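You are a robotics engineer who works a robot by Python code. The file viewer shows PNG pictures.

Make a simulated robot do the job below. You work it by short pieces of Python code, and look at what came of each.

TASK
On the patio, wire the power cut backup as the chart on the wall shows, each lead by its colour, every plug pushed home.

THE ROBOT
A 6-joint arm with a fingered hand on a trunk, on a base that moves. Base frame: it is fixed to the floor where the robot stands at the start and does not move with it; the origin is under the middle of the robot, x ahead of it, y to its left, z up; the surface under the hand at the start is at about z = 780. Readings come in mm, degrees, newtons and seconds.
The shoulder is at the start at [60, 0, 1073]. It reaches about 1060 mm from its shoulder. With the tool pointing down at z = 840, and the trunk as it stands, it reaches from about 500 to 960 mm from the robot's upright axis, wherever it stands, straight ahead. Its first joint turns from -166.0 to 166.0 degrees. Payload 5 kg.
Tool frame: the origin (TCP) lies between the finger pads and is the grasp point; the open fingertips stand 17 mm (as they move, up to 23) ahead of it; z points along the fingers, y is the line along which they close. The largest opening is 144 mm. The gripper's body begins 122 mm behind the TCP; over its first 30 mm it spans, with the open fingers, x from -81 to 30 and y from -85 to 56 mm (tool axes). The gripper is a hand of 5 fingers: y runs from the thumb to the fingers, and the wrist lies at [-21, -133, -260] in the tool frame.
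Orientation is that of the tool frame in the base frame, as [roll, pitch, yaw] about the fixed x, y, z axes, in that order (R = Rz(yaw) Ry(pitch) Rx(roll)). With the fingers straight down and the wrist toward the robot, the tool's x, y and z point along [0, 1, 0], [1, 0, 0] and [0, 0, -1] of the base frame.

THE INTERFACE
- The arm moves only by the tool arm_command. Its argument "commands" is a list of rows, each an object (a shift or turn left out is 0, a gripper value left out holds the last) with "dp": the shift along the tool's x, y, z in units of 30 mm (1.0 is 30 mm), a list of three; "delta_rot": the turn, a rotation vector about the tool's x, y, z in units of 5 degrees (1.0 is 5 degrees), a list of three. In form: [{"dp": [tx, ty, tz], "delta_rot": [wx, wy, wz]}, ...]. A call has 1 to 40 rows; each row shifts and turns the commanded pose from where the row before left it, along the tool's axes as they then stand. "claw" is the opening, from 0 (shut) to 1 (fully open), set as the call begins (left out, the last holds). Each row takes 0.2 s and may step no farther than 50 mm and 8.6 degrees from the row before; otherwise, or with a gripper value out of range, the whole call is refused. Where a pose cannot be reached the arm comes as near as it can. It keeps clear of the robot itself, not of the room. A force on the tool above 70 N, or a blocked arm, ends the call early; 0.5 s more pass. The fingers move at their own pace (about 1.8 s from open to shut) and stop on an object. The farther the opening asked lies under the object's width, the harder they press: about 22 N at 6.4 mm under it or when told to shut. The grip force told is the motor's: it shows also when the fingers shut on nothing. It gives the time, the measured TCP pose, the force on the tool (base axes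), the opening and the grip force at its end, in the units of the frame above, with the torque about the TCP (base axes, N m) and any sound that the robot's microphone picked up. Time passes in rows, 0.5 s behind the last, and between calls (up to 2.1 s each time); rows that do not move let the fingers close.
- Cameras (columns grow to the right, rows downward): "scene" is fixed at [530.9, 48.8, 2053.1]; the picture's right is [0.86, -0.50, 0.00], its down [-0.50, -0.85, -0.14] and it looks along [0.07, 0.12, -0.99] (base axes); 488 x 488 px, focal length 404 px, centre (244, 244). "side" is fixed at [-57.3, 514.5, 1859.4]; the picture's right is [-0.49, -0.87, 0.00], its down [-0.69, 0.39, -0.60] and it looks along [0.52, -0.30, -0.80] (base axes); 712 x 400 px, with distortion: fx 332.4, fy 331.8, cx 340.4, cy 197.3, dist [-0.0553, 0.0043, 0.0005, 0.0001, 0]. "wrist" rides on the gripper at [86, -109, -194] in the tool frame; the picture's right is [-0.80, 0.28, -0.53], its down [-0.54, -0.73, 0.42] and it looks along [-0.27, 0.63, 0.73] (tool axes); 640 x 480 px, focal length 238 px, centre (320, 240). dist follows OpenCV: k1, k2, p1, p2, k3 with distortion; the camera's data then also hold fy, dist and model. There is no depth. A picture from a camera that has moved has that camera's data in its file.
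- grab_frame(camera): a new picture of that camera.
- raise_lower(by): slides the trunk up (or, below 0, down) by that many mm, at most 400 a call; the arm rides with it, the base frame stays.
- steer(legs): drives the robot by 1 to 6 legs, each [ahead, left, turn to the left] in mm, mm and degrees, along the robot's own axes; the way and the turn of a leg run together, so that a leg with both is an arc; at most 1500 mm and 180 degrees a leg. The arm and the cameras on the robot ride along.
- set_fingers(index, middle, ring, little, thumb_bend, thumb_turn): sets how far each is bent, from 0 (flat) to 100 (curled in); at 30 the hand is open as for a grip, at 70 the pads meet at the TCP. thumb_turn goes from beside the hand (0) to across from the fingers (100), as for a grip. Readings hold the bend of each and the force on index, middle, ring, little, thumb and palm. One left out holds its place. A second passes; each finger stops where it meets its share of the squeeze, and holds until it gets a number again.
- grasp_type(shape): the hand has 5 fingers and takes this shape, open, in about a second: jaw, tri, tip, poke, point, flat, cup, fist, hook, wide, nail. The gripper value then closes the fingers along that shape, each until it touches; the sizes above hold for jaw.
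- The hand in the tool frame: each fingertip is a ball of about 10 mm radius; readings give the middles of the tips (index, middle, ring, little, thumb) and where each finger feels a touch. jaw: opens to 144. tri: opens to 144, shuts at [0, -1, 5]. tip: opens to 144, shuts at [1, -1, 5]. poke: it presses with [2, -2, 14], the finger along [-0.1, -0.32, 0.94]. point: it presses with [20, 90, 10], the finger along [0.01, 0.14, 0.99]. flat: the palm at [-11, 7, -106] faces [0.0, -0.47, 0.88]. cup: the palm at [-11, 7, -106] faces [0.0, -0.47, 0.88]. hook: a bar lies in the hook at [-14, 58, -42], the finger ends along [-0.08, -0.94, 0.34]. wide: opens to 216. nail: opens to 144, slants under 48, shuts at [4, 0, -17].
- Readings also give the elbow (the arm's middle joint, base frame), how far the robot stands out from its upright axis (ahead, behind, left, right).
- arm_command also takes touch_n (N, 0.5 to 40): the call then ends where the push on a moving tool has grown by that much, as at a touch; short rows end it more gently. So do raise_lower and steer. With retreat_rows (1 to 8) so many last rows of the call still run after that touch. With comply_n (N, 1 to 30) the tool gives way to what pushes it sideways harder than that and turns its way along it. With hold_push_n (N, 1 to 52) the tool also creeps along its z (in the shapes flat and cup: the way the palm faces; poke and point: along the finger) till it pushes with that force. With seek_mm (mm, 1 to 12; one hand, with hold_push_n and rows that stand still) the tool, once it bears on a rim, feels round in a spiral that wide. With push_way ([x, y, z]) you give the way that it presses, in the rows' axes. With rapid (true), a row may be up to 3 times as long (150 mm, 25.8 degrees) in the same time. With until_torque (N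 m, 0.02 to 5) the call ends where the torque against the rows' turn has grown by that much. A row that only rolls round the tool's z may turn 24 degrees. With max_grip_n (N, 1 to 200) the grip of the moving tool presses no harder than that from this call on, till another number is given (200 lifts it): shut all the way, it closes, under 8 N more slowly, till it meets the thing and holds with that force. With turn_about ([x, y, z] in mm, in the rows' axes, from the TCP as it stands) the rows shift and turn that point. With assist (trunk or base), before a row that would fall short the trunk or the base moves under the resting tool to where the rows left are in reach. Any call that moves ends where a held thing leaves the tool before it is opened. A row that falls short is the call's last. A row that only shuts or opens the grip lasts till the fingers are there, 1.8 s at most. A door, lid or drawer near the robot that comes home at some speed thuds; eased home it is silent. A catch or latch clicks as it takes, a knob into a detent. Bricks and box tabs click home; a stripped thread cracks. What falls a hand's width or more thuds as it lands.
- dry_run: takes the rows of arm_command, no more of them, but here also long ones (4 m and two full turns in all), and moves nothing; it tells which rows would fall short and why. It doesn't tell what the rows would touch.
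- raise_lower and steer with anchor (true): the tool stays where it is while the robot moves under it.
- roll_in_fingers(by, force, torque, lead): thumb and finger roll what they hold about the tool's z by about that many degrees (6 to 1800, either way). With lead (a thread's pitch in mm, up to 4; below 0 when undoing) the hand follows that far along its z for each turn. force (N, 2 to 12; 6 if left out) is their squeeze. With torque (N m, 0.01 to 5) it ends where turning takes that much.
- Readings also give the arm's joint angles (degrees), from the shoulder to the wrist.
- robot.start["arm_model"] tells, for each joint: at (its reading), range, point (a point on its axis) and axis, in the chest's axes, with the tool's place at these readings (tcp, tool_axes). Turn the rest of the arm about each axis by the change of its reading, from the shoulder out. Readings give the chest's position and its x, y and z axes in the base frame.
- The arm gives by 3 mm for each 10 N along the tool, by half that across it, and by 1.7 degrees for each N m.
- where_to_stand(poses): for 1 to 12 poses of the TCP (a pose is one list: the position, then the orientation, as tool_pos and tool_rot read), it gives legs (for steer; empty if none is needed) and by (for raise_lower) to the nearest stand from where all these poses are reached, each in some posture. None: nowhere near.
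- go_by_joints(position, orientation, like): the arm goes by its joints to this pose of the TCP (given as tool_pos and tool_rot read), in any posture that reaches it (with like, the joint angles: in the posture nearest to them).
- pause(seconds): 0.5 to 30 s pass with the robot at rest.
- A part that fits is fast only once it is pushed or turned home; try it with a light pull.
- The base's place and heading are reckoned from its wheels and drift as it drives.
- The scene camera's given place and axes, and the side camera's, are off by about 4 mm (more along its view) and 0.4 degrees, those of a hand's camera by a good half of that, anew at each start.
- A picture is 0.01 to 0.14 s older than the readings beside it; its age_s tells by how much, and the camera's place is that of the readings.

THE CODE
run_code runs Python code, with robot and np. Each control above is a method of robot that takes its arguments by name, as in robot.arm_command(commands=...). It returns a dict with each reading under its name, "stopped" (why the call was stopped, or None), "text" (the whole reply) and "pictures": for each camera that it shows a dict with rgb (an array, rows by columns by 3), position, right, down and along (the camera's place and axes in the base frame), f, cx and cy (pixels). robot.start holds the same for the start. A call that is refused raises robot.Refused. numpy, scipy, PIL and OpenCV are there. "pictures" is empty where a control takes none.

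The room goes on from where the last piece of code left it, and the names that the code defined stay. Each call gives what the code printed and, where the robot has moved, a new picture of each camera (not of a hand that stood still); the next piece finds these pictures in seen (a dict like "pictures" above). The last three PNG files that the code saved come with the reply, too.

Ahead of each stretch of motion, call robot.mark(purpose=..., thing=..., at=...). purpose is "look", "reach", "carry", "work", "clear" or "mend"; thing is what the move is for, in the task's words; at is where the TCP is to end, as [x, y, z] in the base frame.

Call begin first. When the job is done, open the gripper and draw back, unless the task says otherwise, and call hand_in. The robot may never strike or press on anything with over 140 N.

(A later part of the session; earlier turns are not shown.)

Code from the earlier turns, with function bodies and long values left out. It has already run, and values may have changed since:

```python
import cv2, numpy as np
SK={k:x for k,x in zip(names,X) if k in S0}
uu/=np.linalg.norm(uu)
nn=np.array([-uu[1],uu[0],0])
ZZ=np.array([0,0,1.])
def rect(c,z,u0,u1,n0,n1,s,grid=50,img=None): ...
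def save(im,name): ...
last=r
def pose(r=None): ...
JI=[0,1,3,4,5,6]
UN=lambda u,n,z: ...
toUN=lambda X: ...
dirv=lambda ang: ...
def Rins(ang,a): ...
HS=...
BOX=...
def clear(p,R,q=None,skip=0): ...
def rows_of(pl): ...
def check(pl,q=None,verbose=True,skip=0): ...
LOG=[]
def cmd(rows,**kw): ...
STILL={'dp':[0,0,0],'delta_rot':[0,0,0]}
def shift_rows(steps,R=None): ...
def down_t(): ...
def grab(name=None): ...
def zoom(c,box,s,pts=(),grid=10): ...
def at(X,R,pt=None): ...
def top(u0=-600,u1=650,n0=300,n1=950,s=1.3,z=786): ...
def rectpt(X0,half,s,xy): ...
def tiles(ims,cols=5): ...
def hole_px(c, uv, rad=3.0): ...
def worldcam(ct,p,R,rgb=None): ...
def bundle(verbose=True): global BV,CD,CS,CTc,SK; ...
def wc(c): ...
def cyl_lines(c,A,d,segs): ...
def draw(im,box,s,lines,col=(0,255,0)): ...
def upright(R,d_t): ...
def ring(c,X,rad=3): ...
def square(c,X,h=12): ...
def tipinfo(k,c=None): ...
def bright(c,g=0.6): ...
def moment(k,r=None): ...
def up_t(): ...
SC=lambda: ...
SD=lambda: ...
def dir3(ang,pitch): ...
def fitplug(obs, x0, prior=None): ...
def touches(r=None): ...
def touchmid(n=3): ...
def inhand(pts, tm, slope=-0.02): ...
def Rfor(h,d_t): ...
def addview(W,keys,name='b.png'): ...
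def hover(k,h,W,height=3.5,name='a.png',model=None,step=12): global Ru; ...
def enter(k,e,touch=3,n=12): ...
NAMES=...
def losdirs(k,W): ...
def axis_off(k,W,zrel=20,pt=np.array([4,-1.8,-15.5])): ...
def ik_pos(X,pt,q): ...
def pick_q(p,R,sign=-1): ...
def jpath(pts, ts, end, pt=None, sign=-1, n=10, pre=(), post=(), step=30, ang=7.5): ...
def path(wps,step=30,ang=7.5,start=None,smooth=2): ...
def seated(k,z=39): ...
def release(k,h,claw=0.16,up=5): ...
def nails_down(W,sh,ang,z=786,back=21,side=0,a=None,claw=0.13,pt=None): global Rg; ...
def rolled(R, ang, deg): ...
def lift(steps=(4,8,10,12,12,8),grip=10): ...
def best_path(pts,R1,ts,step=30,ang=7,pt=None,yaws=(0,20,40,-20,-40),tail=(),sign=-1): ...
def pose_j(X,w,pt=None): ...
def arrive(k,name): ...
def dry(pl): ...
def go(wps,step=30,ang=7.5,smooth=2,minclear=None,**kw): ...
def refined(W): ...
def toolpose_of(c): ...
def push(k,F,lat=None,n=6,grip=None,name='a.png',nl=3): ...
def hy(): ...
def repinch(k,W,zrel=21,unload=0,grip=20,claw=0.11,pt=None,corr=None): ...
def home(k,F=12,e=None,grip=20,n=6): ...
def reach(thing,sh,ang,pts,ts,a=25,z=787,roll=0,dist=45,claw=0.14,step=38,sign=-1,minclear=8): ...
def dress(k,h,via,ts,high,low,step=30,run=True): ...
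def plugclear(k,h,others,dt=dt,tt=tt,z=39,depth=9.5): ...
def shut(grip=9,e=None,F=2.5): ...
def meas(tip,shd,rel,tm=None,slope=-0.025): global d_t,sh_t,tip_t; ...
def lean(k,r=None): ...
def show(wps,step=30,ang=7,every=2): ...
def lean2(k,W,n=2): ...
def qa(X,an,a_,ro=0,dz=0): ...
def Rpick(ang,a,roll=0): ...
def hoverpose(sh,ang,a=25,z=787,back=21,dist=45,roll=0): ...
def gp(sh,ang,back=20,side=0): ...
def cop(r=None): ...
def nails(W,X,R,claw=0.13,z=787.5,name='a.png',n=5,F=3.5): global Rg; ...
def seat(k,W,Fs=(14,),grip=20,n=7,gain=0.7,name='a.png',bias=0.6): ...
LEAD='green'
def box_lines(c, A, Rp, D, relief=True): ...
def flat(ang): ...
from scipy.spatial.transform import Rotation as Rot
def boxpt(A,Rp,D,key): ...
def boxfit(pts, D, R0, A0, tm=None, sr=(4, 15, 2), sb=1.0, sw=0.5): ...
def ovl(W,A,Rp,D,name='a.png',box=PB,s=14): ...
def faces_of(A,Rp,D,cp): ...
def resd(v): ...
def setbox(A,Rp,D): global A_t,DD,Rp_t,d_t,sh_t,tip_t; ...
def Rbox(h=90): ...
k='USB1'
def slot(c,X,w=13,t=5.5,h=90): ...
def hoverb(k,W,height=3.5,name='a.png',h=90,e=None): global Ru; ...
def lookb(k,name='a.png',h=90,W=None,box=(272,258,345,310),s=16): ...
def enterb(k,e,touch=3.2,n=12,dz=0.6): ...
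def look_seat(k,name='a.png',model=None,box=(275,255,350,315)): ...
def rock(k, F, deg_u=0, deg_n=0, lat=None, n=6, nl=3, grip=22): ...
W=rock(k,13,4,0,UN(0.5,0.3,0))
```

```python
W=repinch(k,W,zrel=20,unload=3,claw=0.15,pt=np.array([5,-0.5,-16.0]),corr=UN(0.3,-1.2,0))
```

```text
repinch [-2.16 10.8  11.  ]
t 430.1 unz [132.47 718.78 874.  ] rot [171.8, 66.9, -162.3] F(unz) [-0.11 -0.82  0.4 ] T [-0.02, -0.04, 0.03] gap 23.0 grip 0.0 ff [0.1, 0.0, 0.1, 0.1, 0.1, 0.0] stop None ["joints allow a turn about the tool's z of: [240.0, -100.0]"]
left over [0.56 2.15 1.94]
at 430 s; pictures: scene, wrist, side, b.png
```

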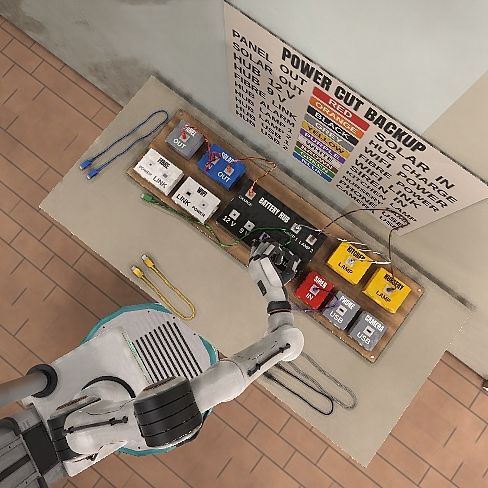

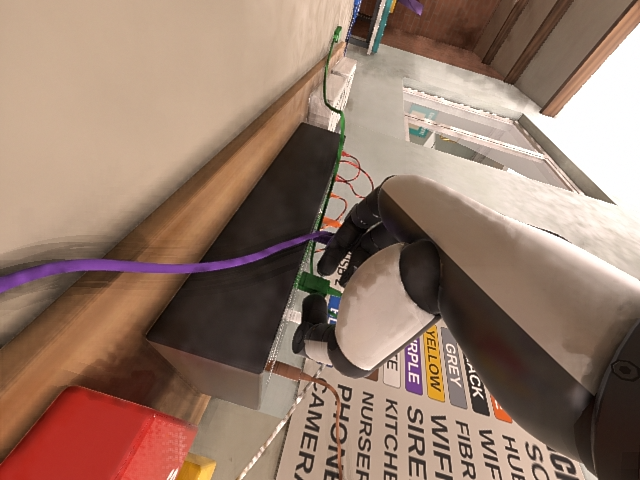

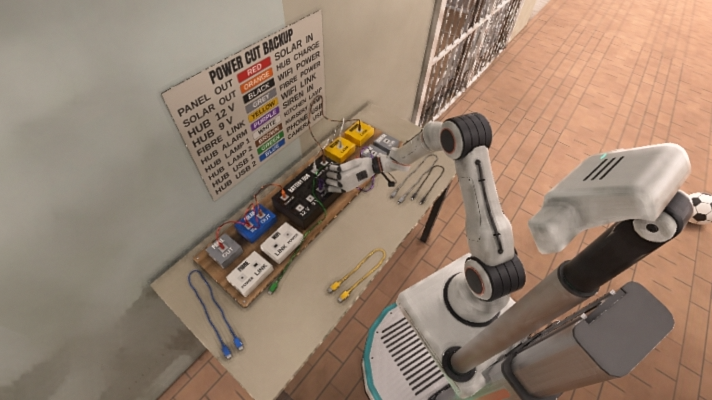

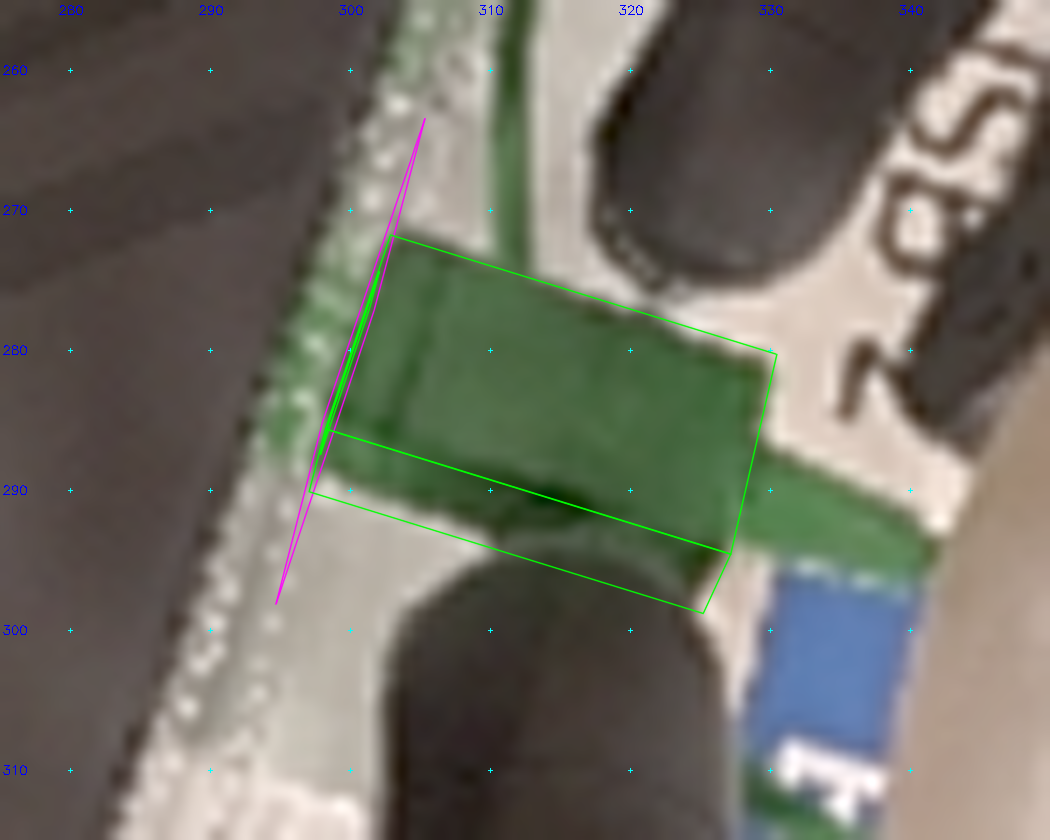

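```python
r=cmd(shift_rows([UN(0.3,0.5,1.0)]*2)+[STILL]*2,claw=0.0,max_grip_n=22)
W=push(k,18,UN(0.8,0,0),n=7,nl=3,grip=22); print(lean2(k,W,1),last['fingertips'][0],last['fingertips'][4])
```

```text
t 431.4 unz [133.42 722.28 874.7 ] rot [171.6, 66.9, -162.5] F(unz) [-0.7  -0.69  0.3 ] T [0.05, -0.08, -0.01] gap 10.8 grip 22.3 ff [19.9, 0.0, 0.0, 0.1, 19.4, 0.0] stop None ['mean force: [-0.43, 1.0, -0.24]', 'touch: [[3.6, 6.7, -17.0], -, -, -, [3.0, -8.2, -17.4]]', "joints allow a turn about the tool's z of: [230.0, -100.0]"]
t 433.1 unz [133.54 722.02 870.  ] rot [172.0, 67.1, -162.2] F(unz) [-4.71 -2.65 17.2 ] T [-0.05, 0.29, -0.09] gap 10.9 grip 21.5 ff [24.4, 0.0, 0.1, 0.1, 19.0, 0.0] stop None ['mean force: [-2.9, 3.77, 16.14]', 'touch: [[4.4, 9.1, -15.5], -, -, -, [-0.5, -7.0, -19.1]]', "joints allow a turn about the tool's z of: [240.0, -100.0]"]
tip [ -0.33  11.94 -10.26] F along h,y [-2.35  4.86] mean [-1.02  4.65] 
[-0.52  0.22 18.15] [4.1, 14.7, -16.3] [0.1, -14.5, -19.8]
at 433 s; pictures: scene, wrist, side, a.png
```

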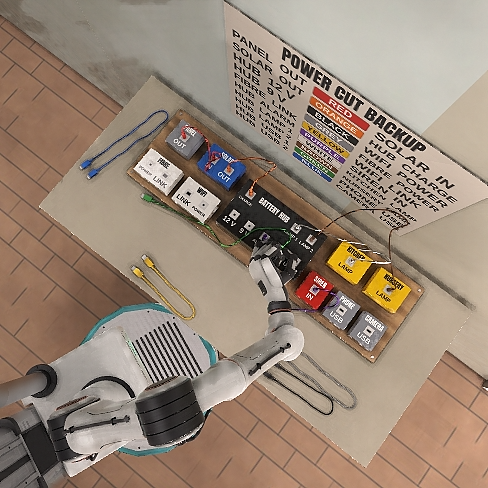

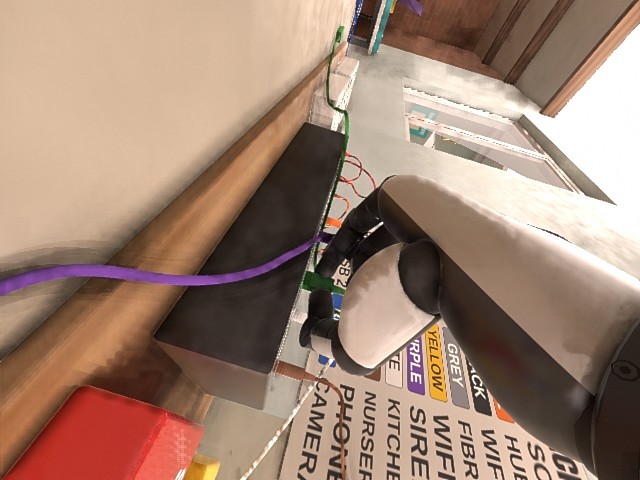

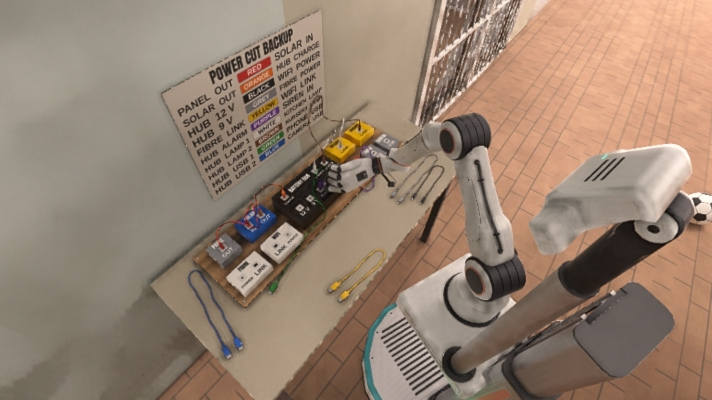

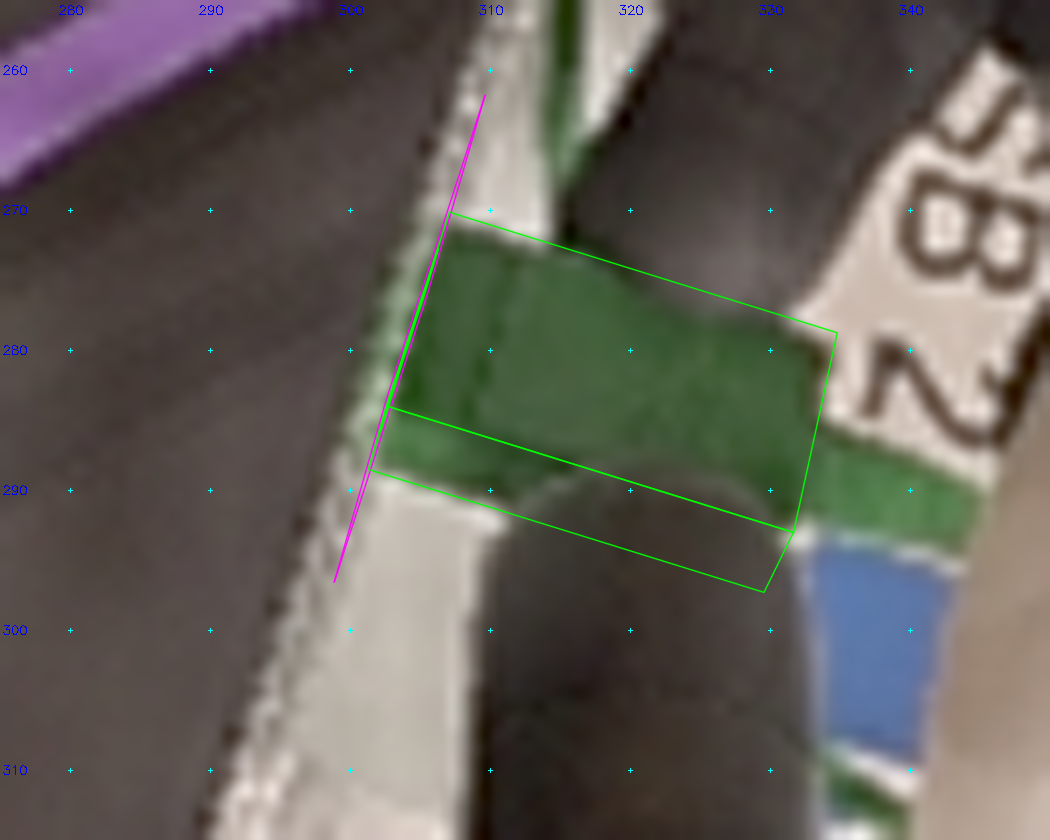

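```python
print([ (l['t'],[x for x in l['text'].split('\n') if 'heard' in x]) for l in LOG if 'heard' in l['text']])
W=push(k,26,UN(0.3,-0.3,0),n=4,nl=2,grip=22); print(lean2(k,W,1),last['fingertips'][0],last['fingertips'][4])
```

```text
[(56.7, ['heard: snap']), (91.2, ['heard: snap']), (149.3, ['heard: snap']), (184.3, ['heard: snap']), (218.6, ['heard: snap']), (247.2, ['heard: snap']), (290.8, ['heard: snap']), (326.6, ['heard: snap']), (358.5, ['heard: snap']), (388.9, ['heard: snap'])]
t 434.2 unz [133.78 721.27 866.4 ] rot [172.0, 67.1, -162.2] F(unz) [-5.03 -0.48 20.9 ] T [-0.05, 0.38, -0.05] gap 10.5 grip 21.9 ff [24.3, 0.0, 0.0, 0.1, 19.7, 0.1] stop None ['mean force: [-3.17, 3.87, 20.93]', 'touch: [[4.0, 9.4, -16.9], -, -, -, [-1.6, -7.6, -19.2]]', "joints allow a turn about the tool's z of: [240.0, -100.0]"]
tip [ -0.26  11.84 -14.67] F along h,y [-0.17  5.05] mean [-1.22  4.85] 
[-0.25 -0.26 14.71] [4.1, 14.7, -16.3] [-0.7, -14.8, -20.3]
at 434 s; pictures: scene, wrist, side, a.png
```

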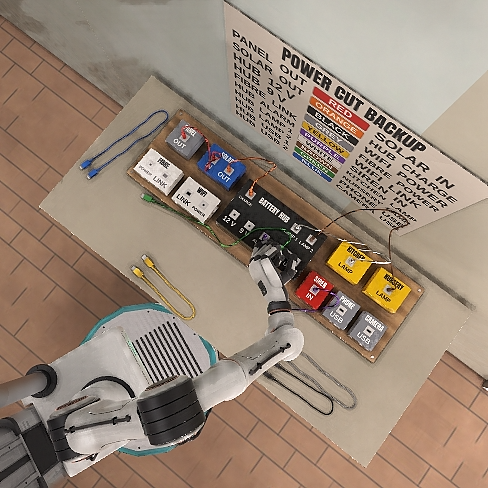

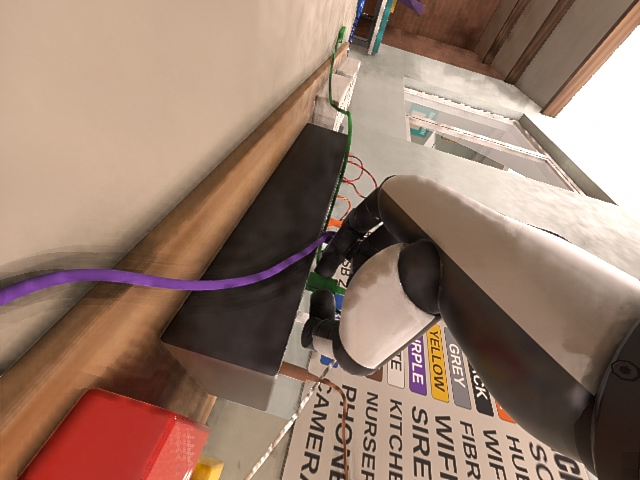

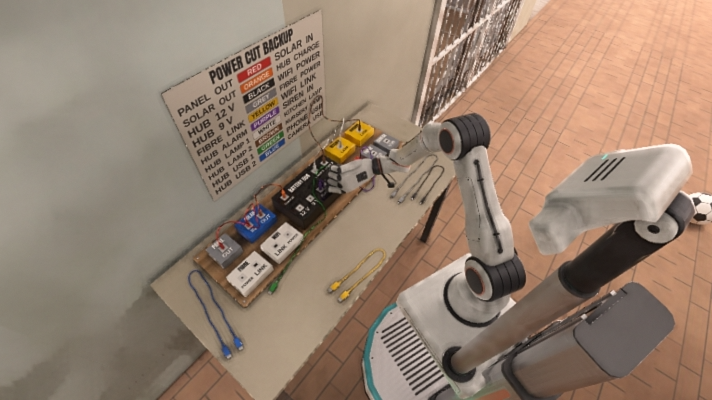

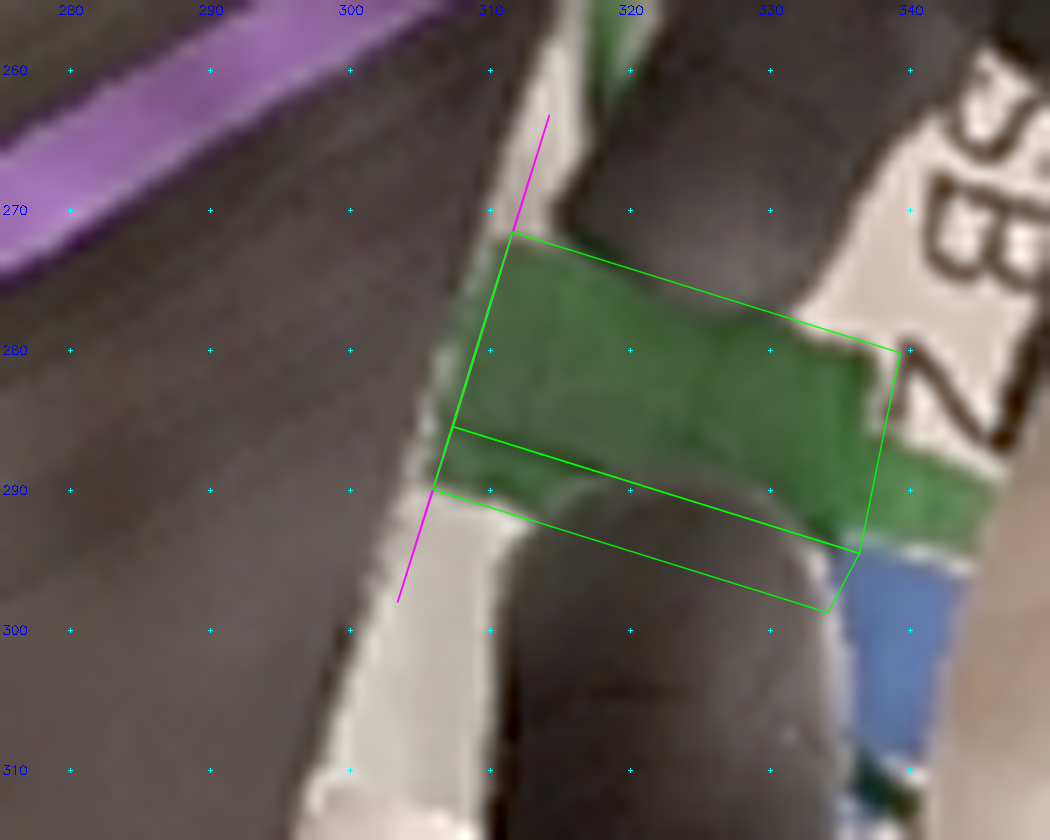

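```python
def releaseb(k,h=90,claw=0.17,up=8,back=36):
    hd=dirv(h); robot.mark(purpose='clear',thing=f'{LEAD} plug in {NAMES[k]}',at=(pose()[0]-back*hd+(18+up)*ZZ).round().tolist())
    f=back/36
    r=cmd([STILL]+shift_rows([up/2*ZZ-1*hd,up/2*ZZ-4*hd,-8*f*hd+2*ZZ,-11*f*hd+6*ZZ,-12*f*hd+10*ZZ]),claw=claw)
    seated(k); W=look_seat(k,box=(245,245,345,325)); return W
W=releaseb(k,90,0.17,10,44)
save(top(),'c.png')
```

```text
t 436.5 unz [134.56 678.57 886.  ] rot [171.8, 66.9, -162.5] F(unz) [-0.11  0.8  -1.2 ] T [-0.01, -0.02, 0.05] gap 25.9 grip 0.2 ff [0.0, 0.1, 0.0, 0.0, 0.0, 0.0] stop None ["joints allow a turn about the tool's z of: [240.0, -100.0]"]
at 436 s; pictures: scene, wrist, side, a.png, c.png
```

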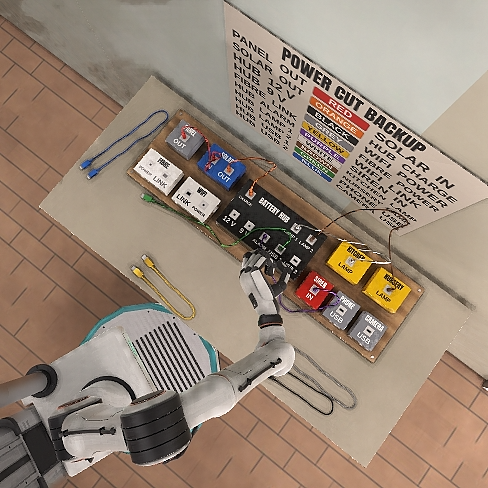

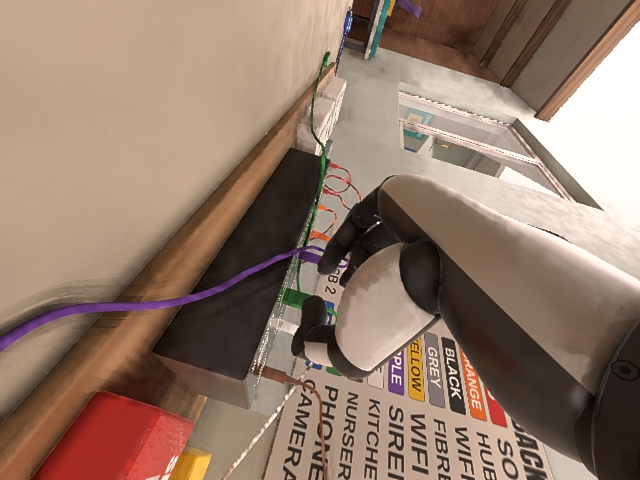

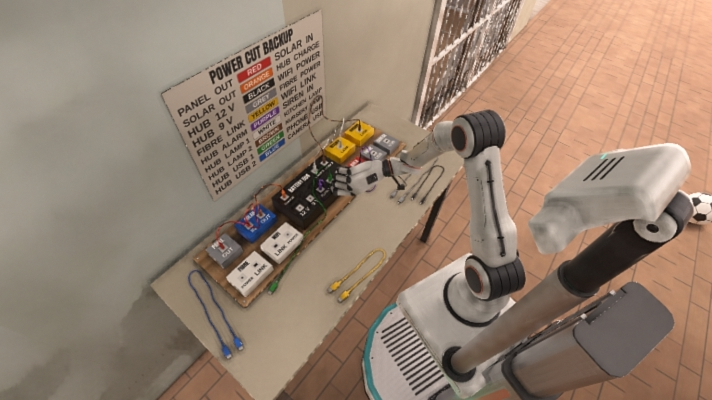

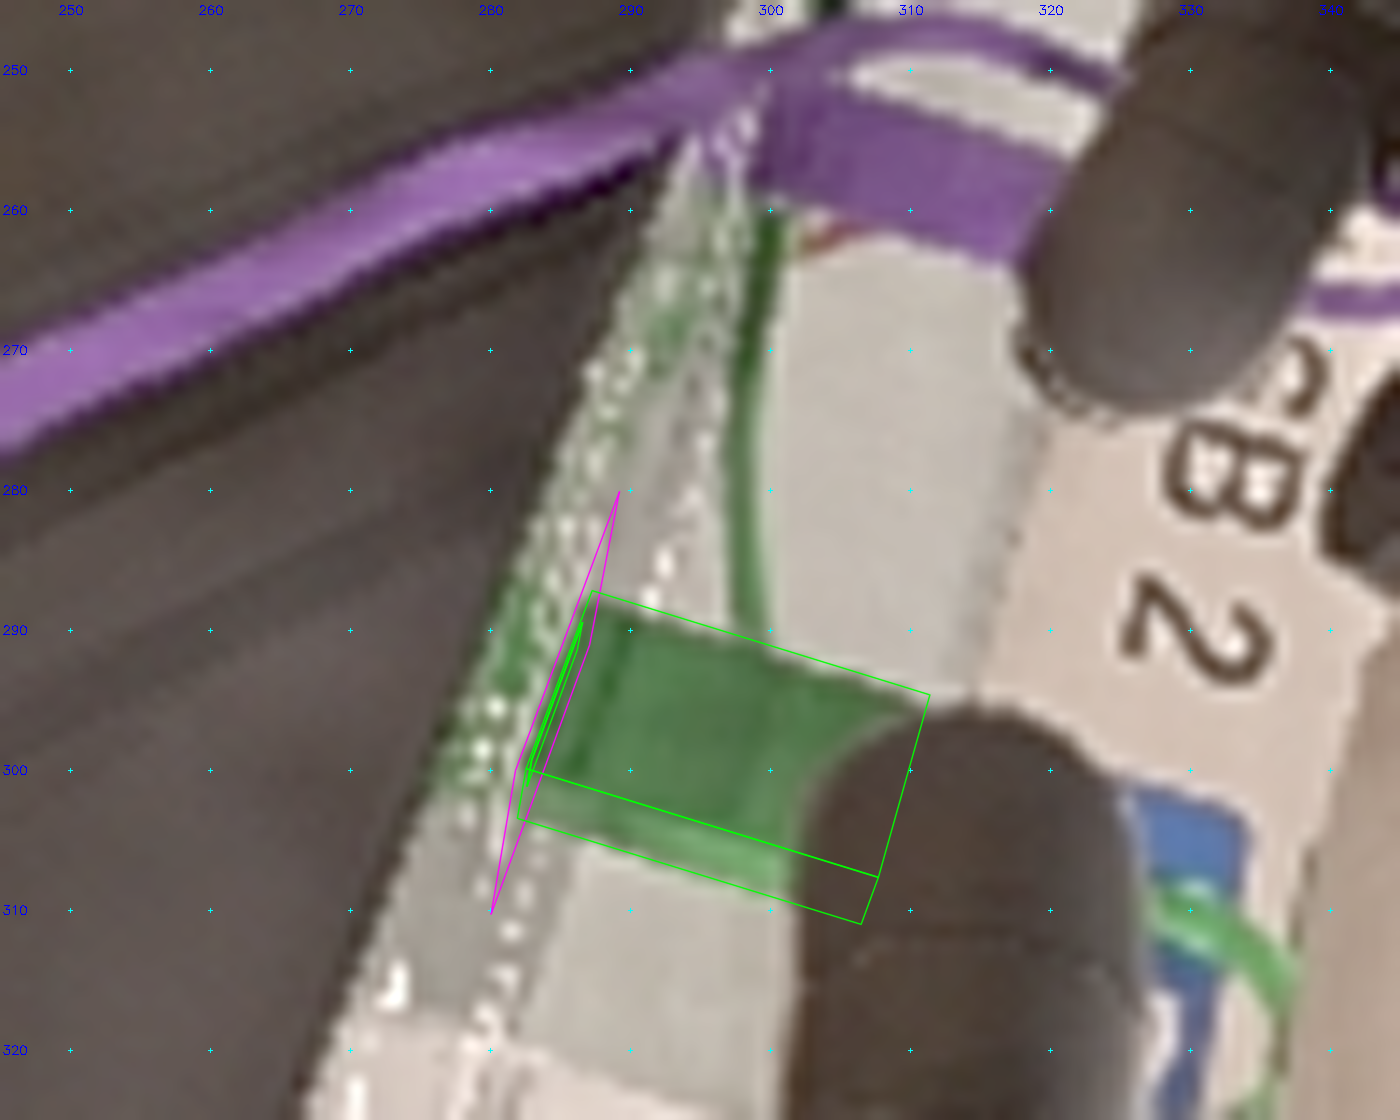

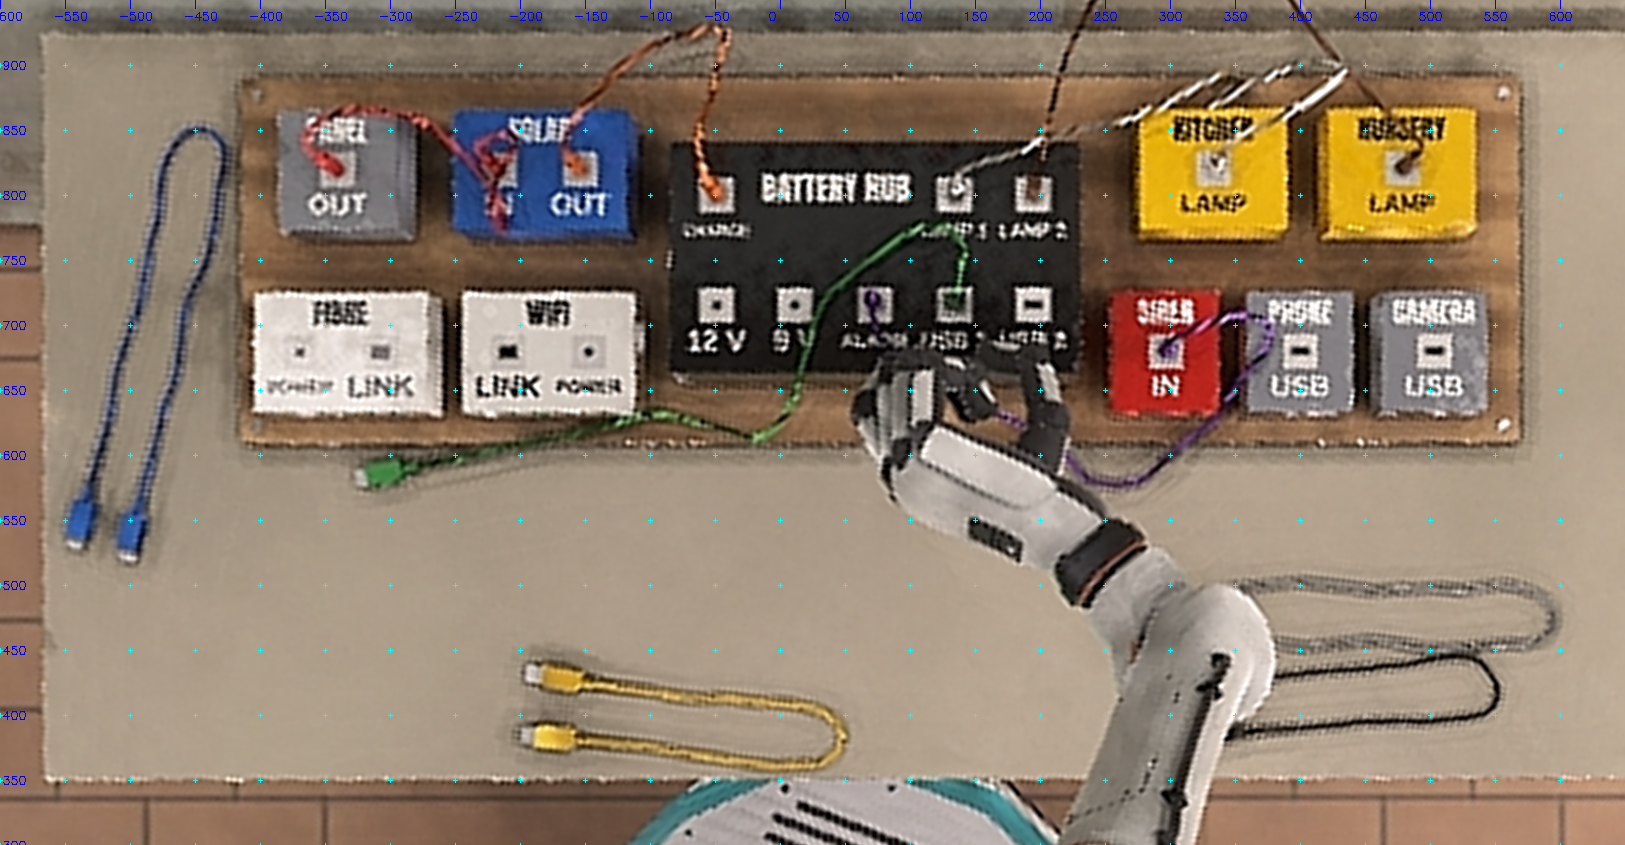

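```python
print(BOX)
save(top(-400,-200,520,680,6,z=786),'a.png')
for an in (140,150,160,175,193):
    for a_,ro in ((22,4),(25,8)):
        R=Rpick(an,a_,ro); IDX=np.array([2.5,21.9,-16.3]); p,R=at(UN(-300,599,797.5),R,IDX); q=pick_q(p,R)
        C=toUN(p+HS[:,:3]@R.T)
        print(an,a_,ro,None if q is None else q[JI].round(),clear(p,R,q,2),'thumb z',(C[5,2]-13).round(),toUN(p+R@np.array([3.3,-22.4,-18.4])).round())
```

```text
[(-570, 740, 350, 925, 780), (-418, 568, 606, 888, 795), (-71, 227, 653, 823, 858), (-380, -112, 765, 856, 834), (-395, -110, 622, 718, 828), (250, 530, 622, 718, 828), (265, 522, 760, 856, 834), (np.float64(-44.541296962843674), np.float64(-32.541296962843674), np.float64(777.6701955188079), np.float64(789.6701955188079), np.float64(895.8993599463714)), (np.float64(-149.26948352336137), np.float64(-137.26948352336137), np.float64(802.1322476072478), np.float64(814.1322476072478), np.float64(871.2320056108075)), (np.float64(-44.541296962843674), np.float64(-32.541296962843674), np.float64(777.6701955188079), np.float64(789.6701955188079), np.float64(895.8993599463714)), (np.float64(-209.2387956672696), np.float64(-197.2387956672696), np.float64(802.4486986738779), np.float64(814.4486986738779), np.float64(871.2656378587888)), (np.float64(-328.87611268637585), np.float64(-316.87611268637585), np.float64(802.7748910935472), np.float64(814.7748910935472), np.float64(871.5575014866461)), (np.float64(128.62552949909923), np.float64(140.62552949909923), np.float64(778.231063421444), np.float64(790.231063421444), np.float64(895.9285617868319)), (np.float64(320.78715346930306), np.float64(332.78715346930306), np.float64(802.9535036568637), np.float64(814.9535036568637), np.float64(871.2469689716834)), (np.float64(70.45653904379364), np.float64(82.45653904379364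), np.float64(698.074571064204), np.float64(710.074571064204), np.float64(896.1963392891755)), (np.float64(460.7291271489944), np.float64(472.7291271489944), np.float64(802.7135668485689), np.float64(814.7135668485689), np.float64(871.1448553457753)), (np.float64(185.60172842522547), np.float64(197.60172842522547), np.float64(778.3273047572906), np.float64(790.3273047572906), np.float64(895.9814189282873)), (np.float64(285.2788695699393), np.float64(297.2788695699393), np.float64(668.4836369003662), np.float64(680.4836369003662), np.float64(865.6402493939945)), (np.float64(128.57828125661945), np.float64(140.57828125661945), np.float64(698.2660196081081), np.float64(710.2660196081081), np.float64(895.9940648412389))]
140 22 4 [-67.  36. 113. 107. -45.  -2.] (-0.6, 2) thumb z 788.0 [-328.  565.  797.]
140 25 8 [-69.  38. 115. 100. -50.   9.] (1.2, 2) thumb z 783.0 [-328.  565.  794.]
150 22 4 [-64.  34. 118.  90. -38.   0.] (-2.5, 2) thumb z 788.0 [-322.  561.  797.]
150 25 8 [-65.  35. 120.  82. -44.  13.] (-2.7, 11) thumb z 783.0 [-322.  561.  794.]
160 22 4 [-60.  32. 121.  69. -32.   6.] (-6.5, 9) thumb z 788.0 [-315.  557.  797.]
160 25 8 [-61.  33. 124.  61. -39.  20.] (-5.9, 11) thumb z 783.0 [-315.  557.  794.]
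175 22 4 [-53.  31. 124.  31. -25.  23.] (-11.0, 9) thumb z 788.0 [-304.  555.  797.]
175 25 8 [-53.  32. 126.  26. -34.  34.] (-11.0, 9) thumb z 783.0 [-304.  555.  794.]
193 22 4 [-45.  32. 122. -23. -24.  55.] (-11.0, 9) thumb z 788.0 [-290.  556.  797.]
193 25 8 [-44.  33. 124. -18. -34.  55.] (-11.0, 9) thumb z 783.0 [-290.  556.  794.]
at 436 s; pictures: a.png
```

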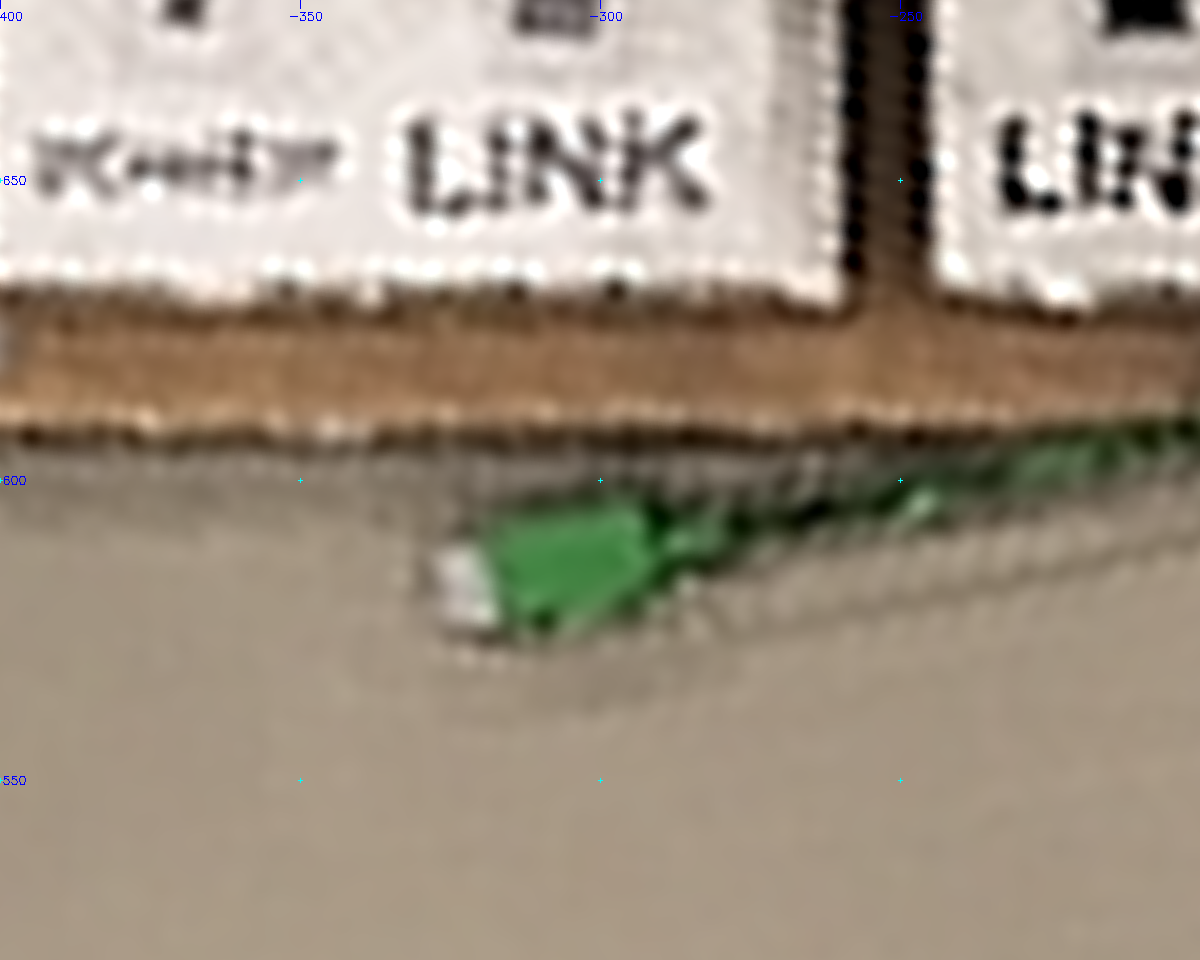

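```python
TIPM=np.array([4,-0.5,-16.5])
for a_ in (30,35,40):
  for h in (90,100):
    R=Rins(h,a_); p,R=at(UN(-303,598.5,798),R,TIPM); q=pick_q(p,R); p2,_=at(UN(-303,553,795),R,TIPM); q2=pick_q(p2,R)
    print(a_,h,None if q is None else q[JI].round(),clear(p,R,q,2),None if q2 is None else q2[JI].round(),clear(p2,R,q2,2))
Rk=Rins(93,35); endk=at(UN(-300,590,832),Rk,TIPM)
wps=jpath([UN(110,650,925),UN(-30,640,930),UN(-200,610,900)],[.1,.4,.75],endk); show(wps,38,7)
```

```text
30 90 [-51.  38. 127.   3. -61. -51.] (5.7, 5) [-55.  36. 133.   9. -66. -51.] (8.8, 2)
30 100 [-45.  39. 125. -16. -61. -45.] (0.1, 5) [-48.  37. 132.  -9. -66. -47.] (8.8, 2)
35 90 [-50.  36. 126.  -4. -53. -47.] (5.5, 5) [-53.  34. 132.   3. -58. -48.] (10.3, 2)
35 100 [-45.  37. 124. -23. -54. -40.] (0.3, 5) [-47.  35. 131. -16. -58. -43.] (10.3, 2)
40 90 [-49.  35. 124. -12. -46. -42.] (5.2, 5) [-52.  32. 131.  -5. -50. -44.] (11.8, 5)
40 100 [-44.  36. 122. -31. -48. -33.] (0.5, 5) [-47.  33. 129. -24. -51. -37.] (11.8, 5)
[137. 670. 889.] plug [-0.08 -0.01 -1.  ] fingers 95 -23 [ 12.  36. 114. -63. -83. -18.] (20.4, 1)
[112. 656. 915.] plug [-0.09  0.   -1.  ] fingers 92 -23 [ 10.  29. 122. -59. -80. -21.] (44.5, 1)
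[ 48. 646. 927.] plug [-0.1  -0.01 -0.99] fingers 90 -23 [  2.  23. 130. -51. -75. -24.] (59.5, 1)
[-27. 639. 928.] plug [-0.1  -0.03 -0.99] fingers 91 -24 [ -8.  20. 135. -43. -70. -28.] (63.6, 1)
[-101.  627.  917.] plug [-0.1  -0.06 -0.99] fingers 92 -26 [-19.  19. 137. -35. -65. -32.] (60.7, 1)
[-174.  615.  904.] plug [-0.08 -0.1  -0.99] fingers 93 -28 [-30.  19. 137. -27. -60. -36.] (68.4, 1)
[-236.  606.  875.] plug [-0.05 -0.15 -0.99] fingers 94 -31 [-39.  23. 134. -20. -55. -40.] (44.0, 1)
[-291.  599.  836.] plug [-0.02 -0.21 -0.98] fingers 93 -35 [-47.  29. 129. -13. -50. -44.] (22.0, 1)
rows 15 ik True margin 10 jump 6 |j6|min 50 clear (20.4, 1) end [-49.  30. 128. -12. -50. -44.]
at 436 s; pictures: none, as the robot has not moved
```

```python
robot.mark(purpose='reach',thing='green lead, second plug (draw it off the board)',at=at(UN(-303,598,798),Rk,TIPM)[0].round().tolist())
wps=jpath([UN(115,645,935),UN(-30,635,940),UN(-200,605,905)],[.1,.4,.75],endk)
r=go(wps,step=38,ang=7,minclear=8,claw=0.02)
W=grab('green2'); c=wc(W); save(rect(c,787,-360,-250,550,640,9,grid=10),'a.png'); save(top(-400,-200,480,680,5),'b.png')
```

```text
rows 16 ik True margin 9 jump 6 |j6|min 50 clear (20.4, 1) end [-49.  30. 128. -12. -50. -44.]
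t 440.4 unz [-303.07  606.78  825.8 ] rot [179.9, 55.3, -155.8] F(unz) [ 0.22 -0.52  0.2 ] T [0.01, -0.02, 0.02] gap 3.8 grip 0.0 ff [0.0, 0.0, 0.0, 0.1, 0.1, 0.0] stop None ["joints allow a turn about the tool's z of: [260.0, -30.0]"]
at 440 s; pictures: scene, wrist, side, a.png, b.png
```

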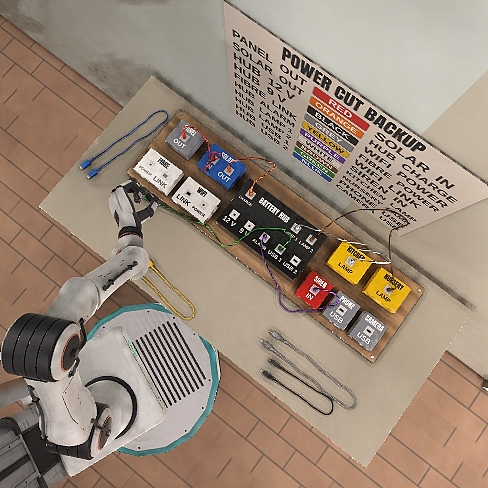

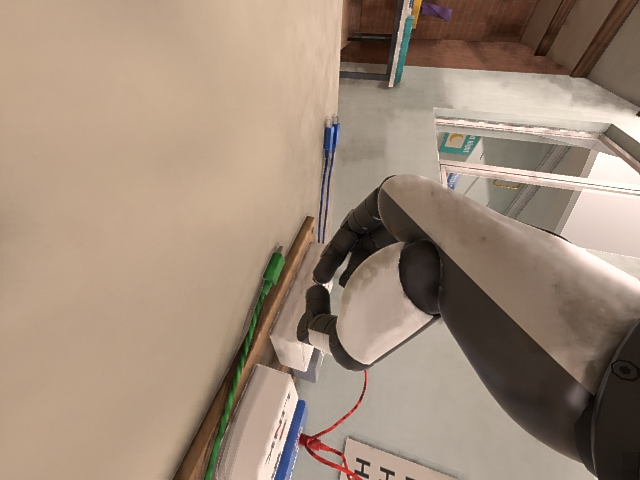

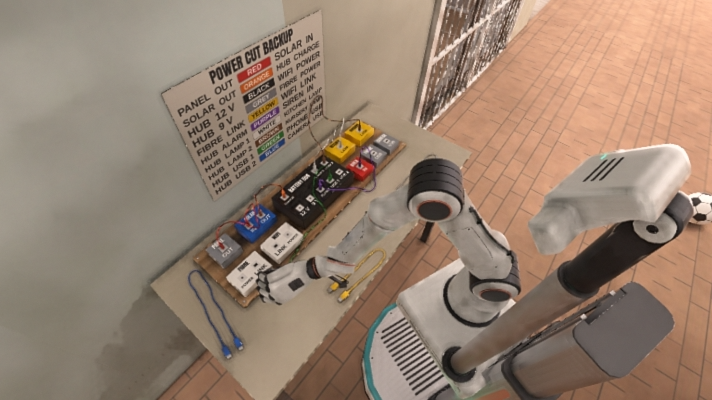

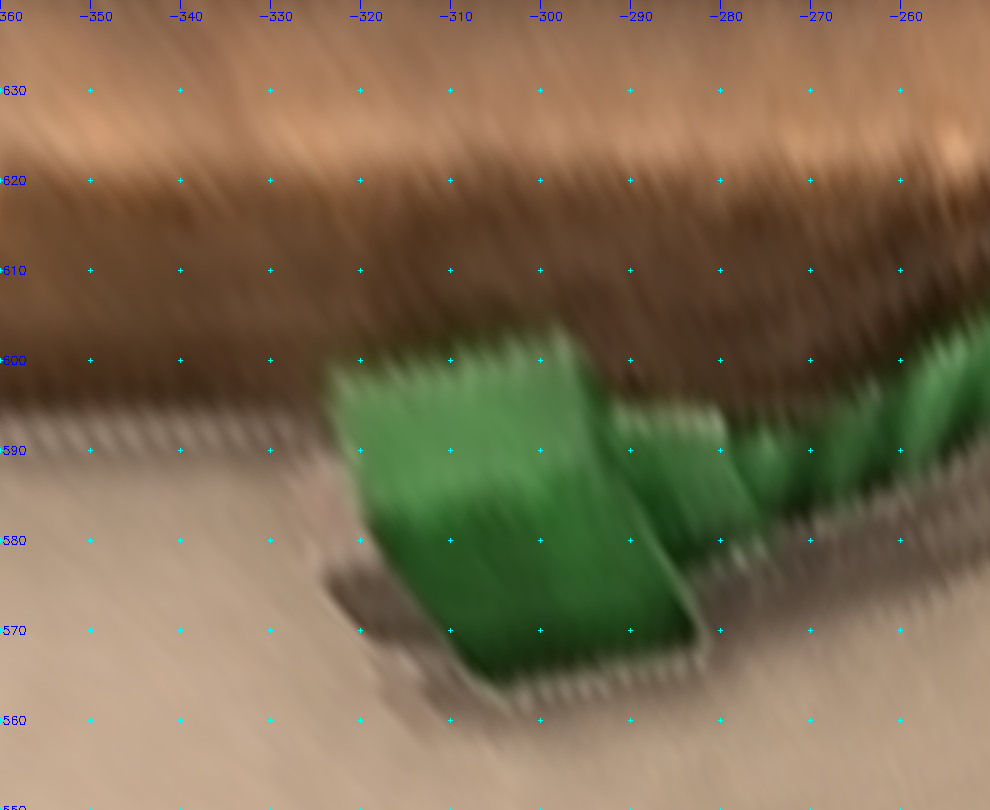

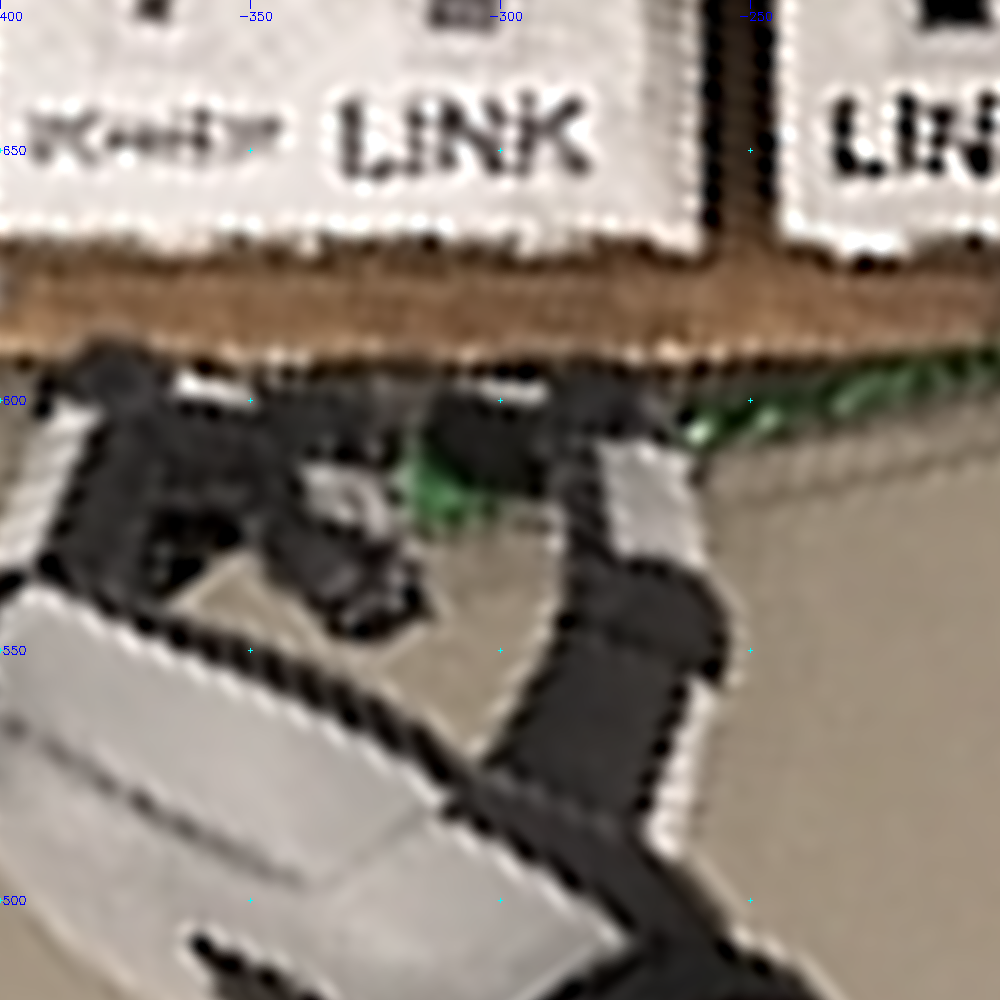

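```python
pl=path([at(UN(-303,600,815),Rk,TIPM),at(UN(-303,600.3,800.5),Rk,TIPM)],step=12,ang=5,start=toolpose_of(W)); check(pl)
cmd(rows_of(pl),claw=0.0,max_grip_n=3)
robot.mark(purpose='work',thing='green lead, second plug (draw it off the board)',at=at(UN(-303,552,796),Rk,TIPM)[0].round().tolist())
cmd([STILL]*3+shift_rows([-s*nn for s in (3,6,8,9,9,8,5)]),hold_push_n=3,push_way=down_t())
W=grab(); p,R=toolpose_of(W); print(toUN(p+R@TIPM)); c=wc(W); save(zoom(bright(W,.85),(260,230,360,330),10),'a.png'); save(top(-400,-200,480,680,5),'b.png')
```

```text
rows 5 ik True margin 19 jump 2 |j6|min 50 clear (-1.9, 1) end [-48.  36. 125. -10. -53. -45.]
t 441.9 unz [-303.03  615.81  795.1 ] rot [-179.3, 54.7, -154.6] F(unz) [0.58 0.09 0.  ] T [-0.02, 0.0, 0.02] gap 0.0 grip 2.8 ff [0.0, 0.0, 0.0, 0.1, 0.0, 0.1] stop None ["joints allow a turn about the tool's z of: [260.0, -40.0]"]
t 444.4 unz [-303.48  568.64  791.2 ] rot [-179.5, 54.7, -154.8] F(unz) [-0.13  1.02  2.2 ] T [-0.03, -0.02, 0.02] gap 0.0 grip 3.3 ff [0.1, 0.0, 0.0, 0.0, 0.1, 0.1] stop None ["joints allow a turn about the tool's z of: [270.0, -40.0]"]
[-302.03  552.12  797.66]
at 444 s; pictures: scene, wrist, side, a.png, b.png
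```

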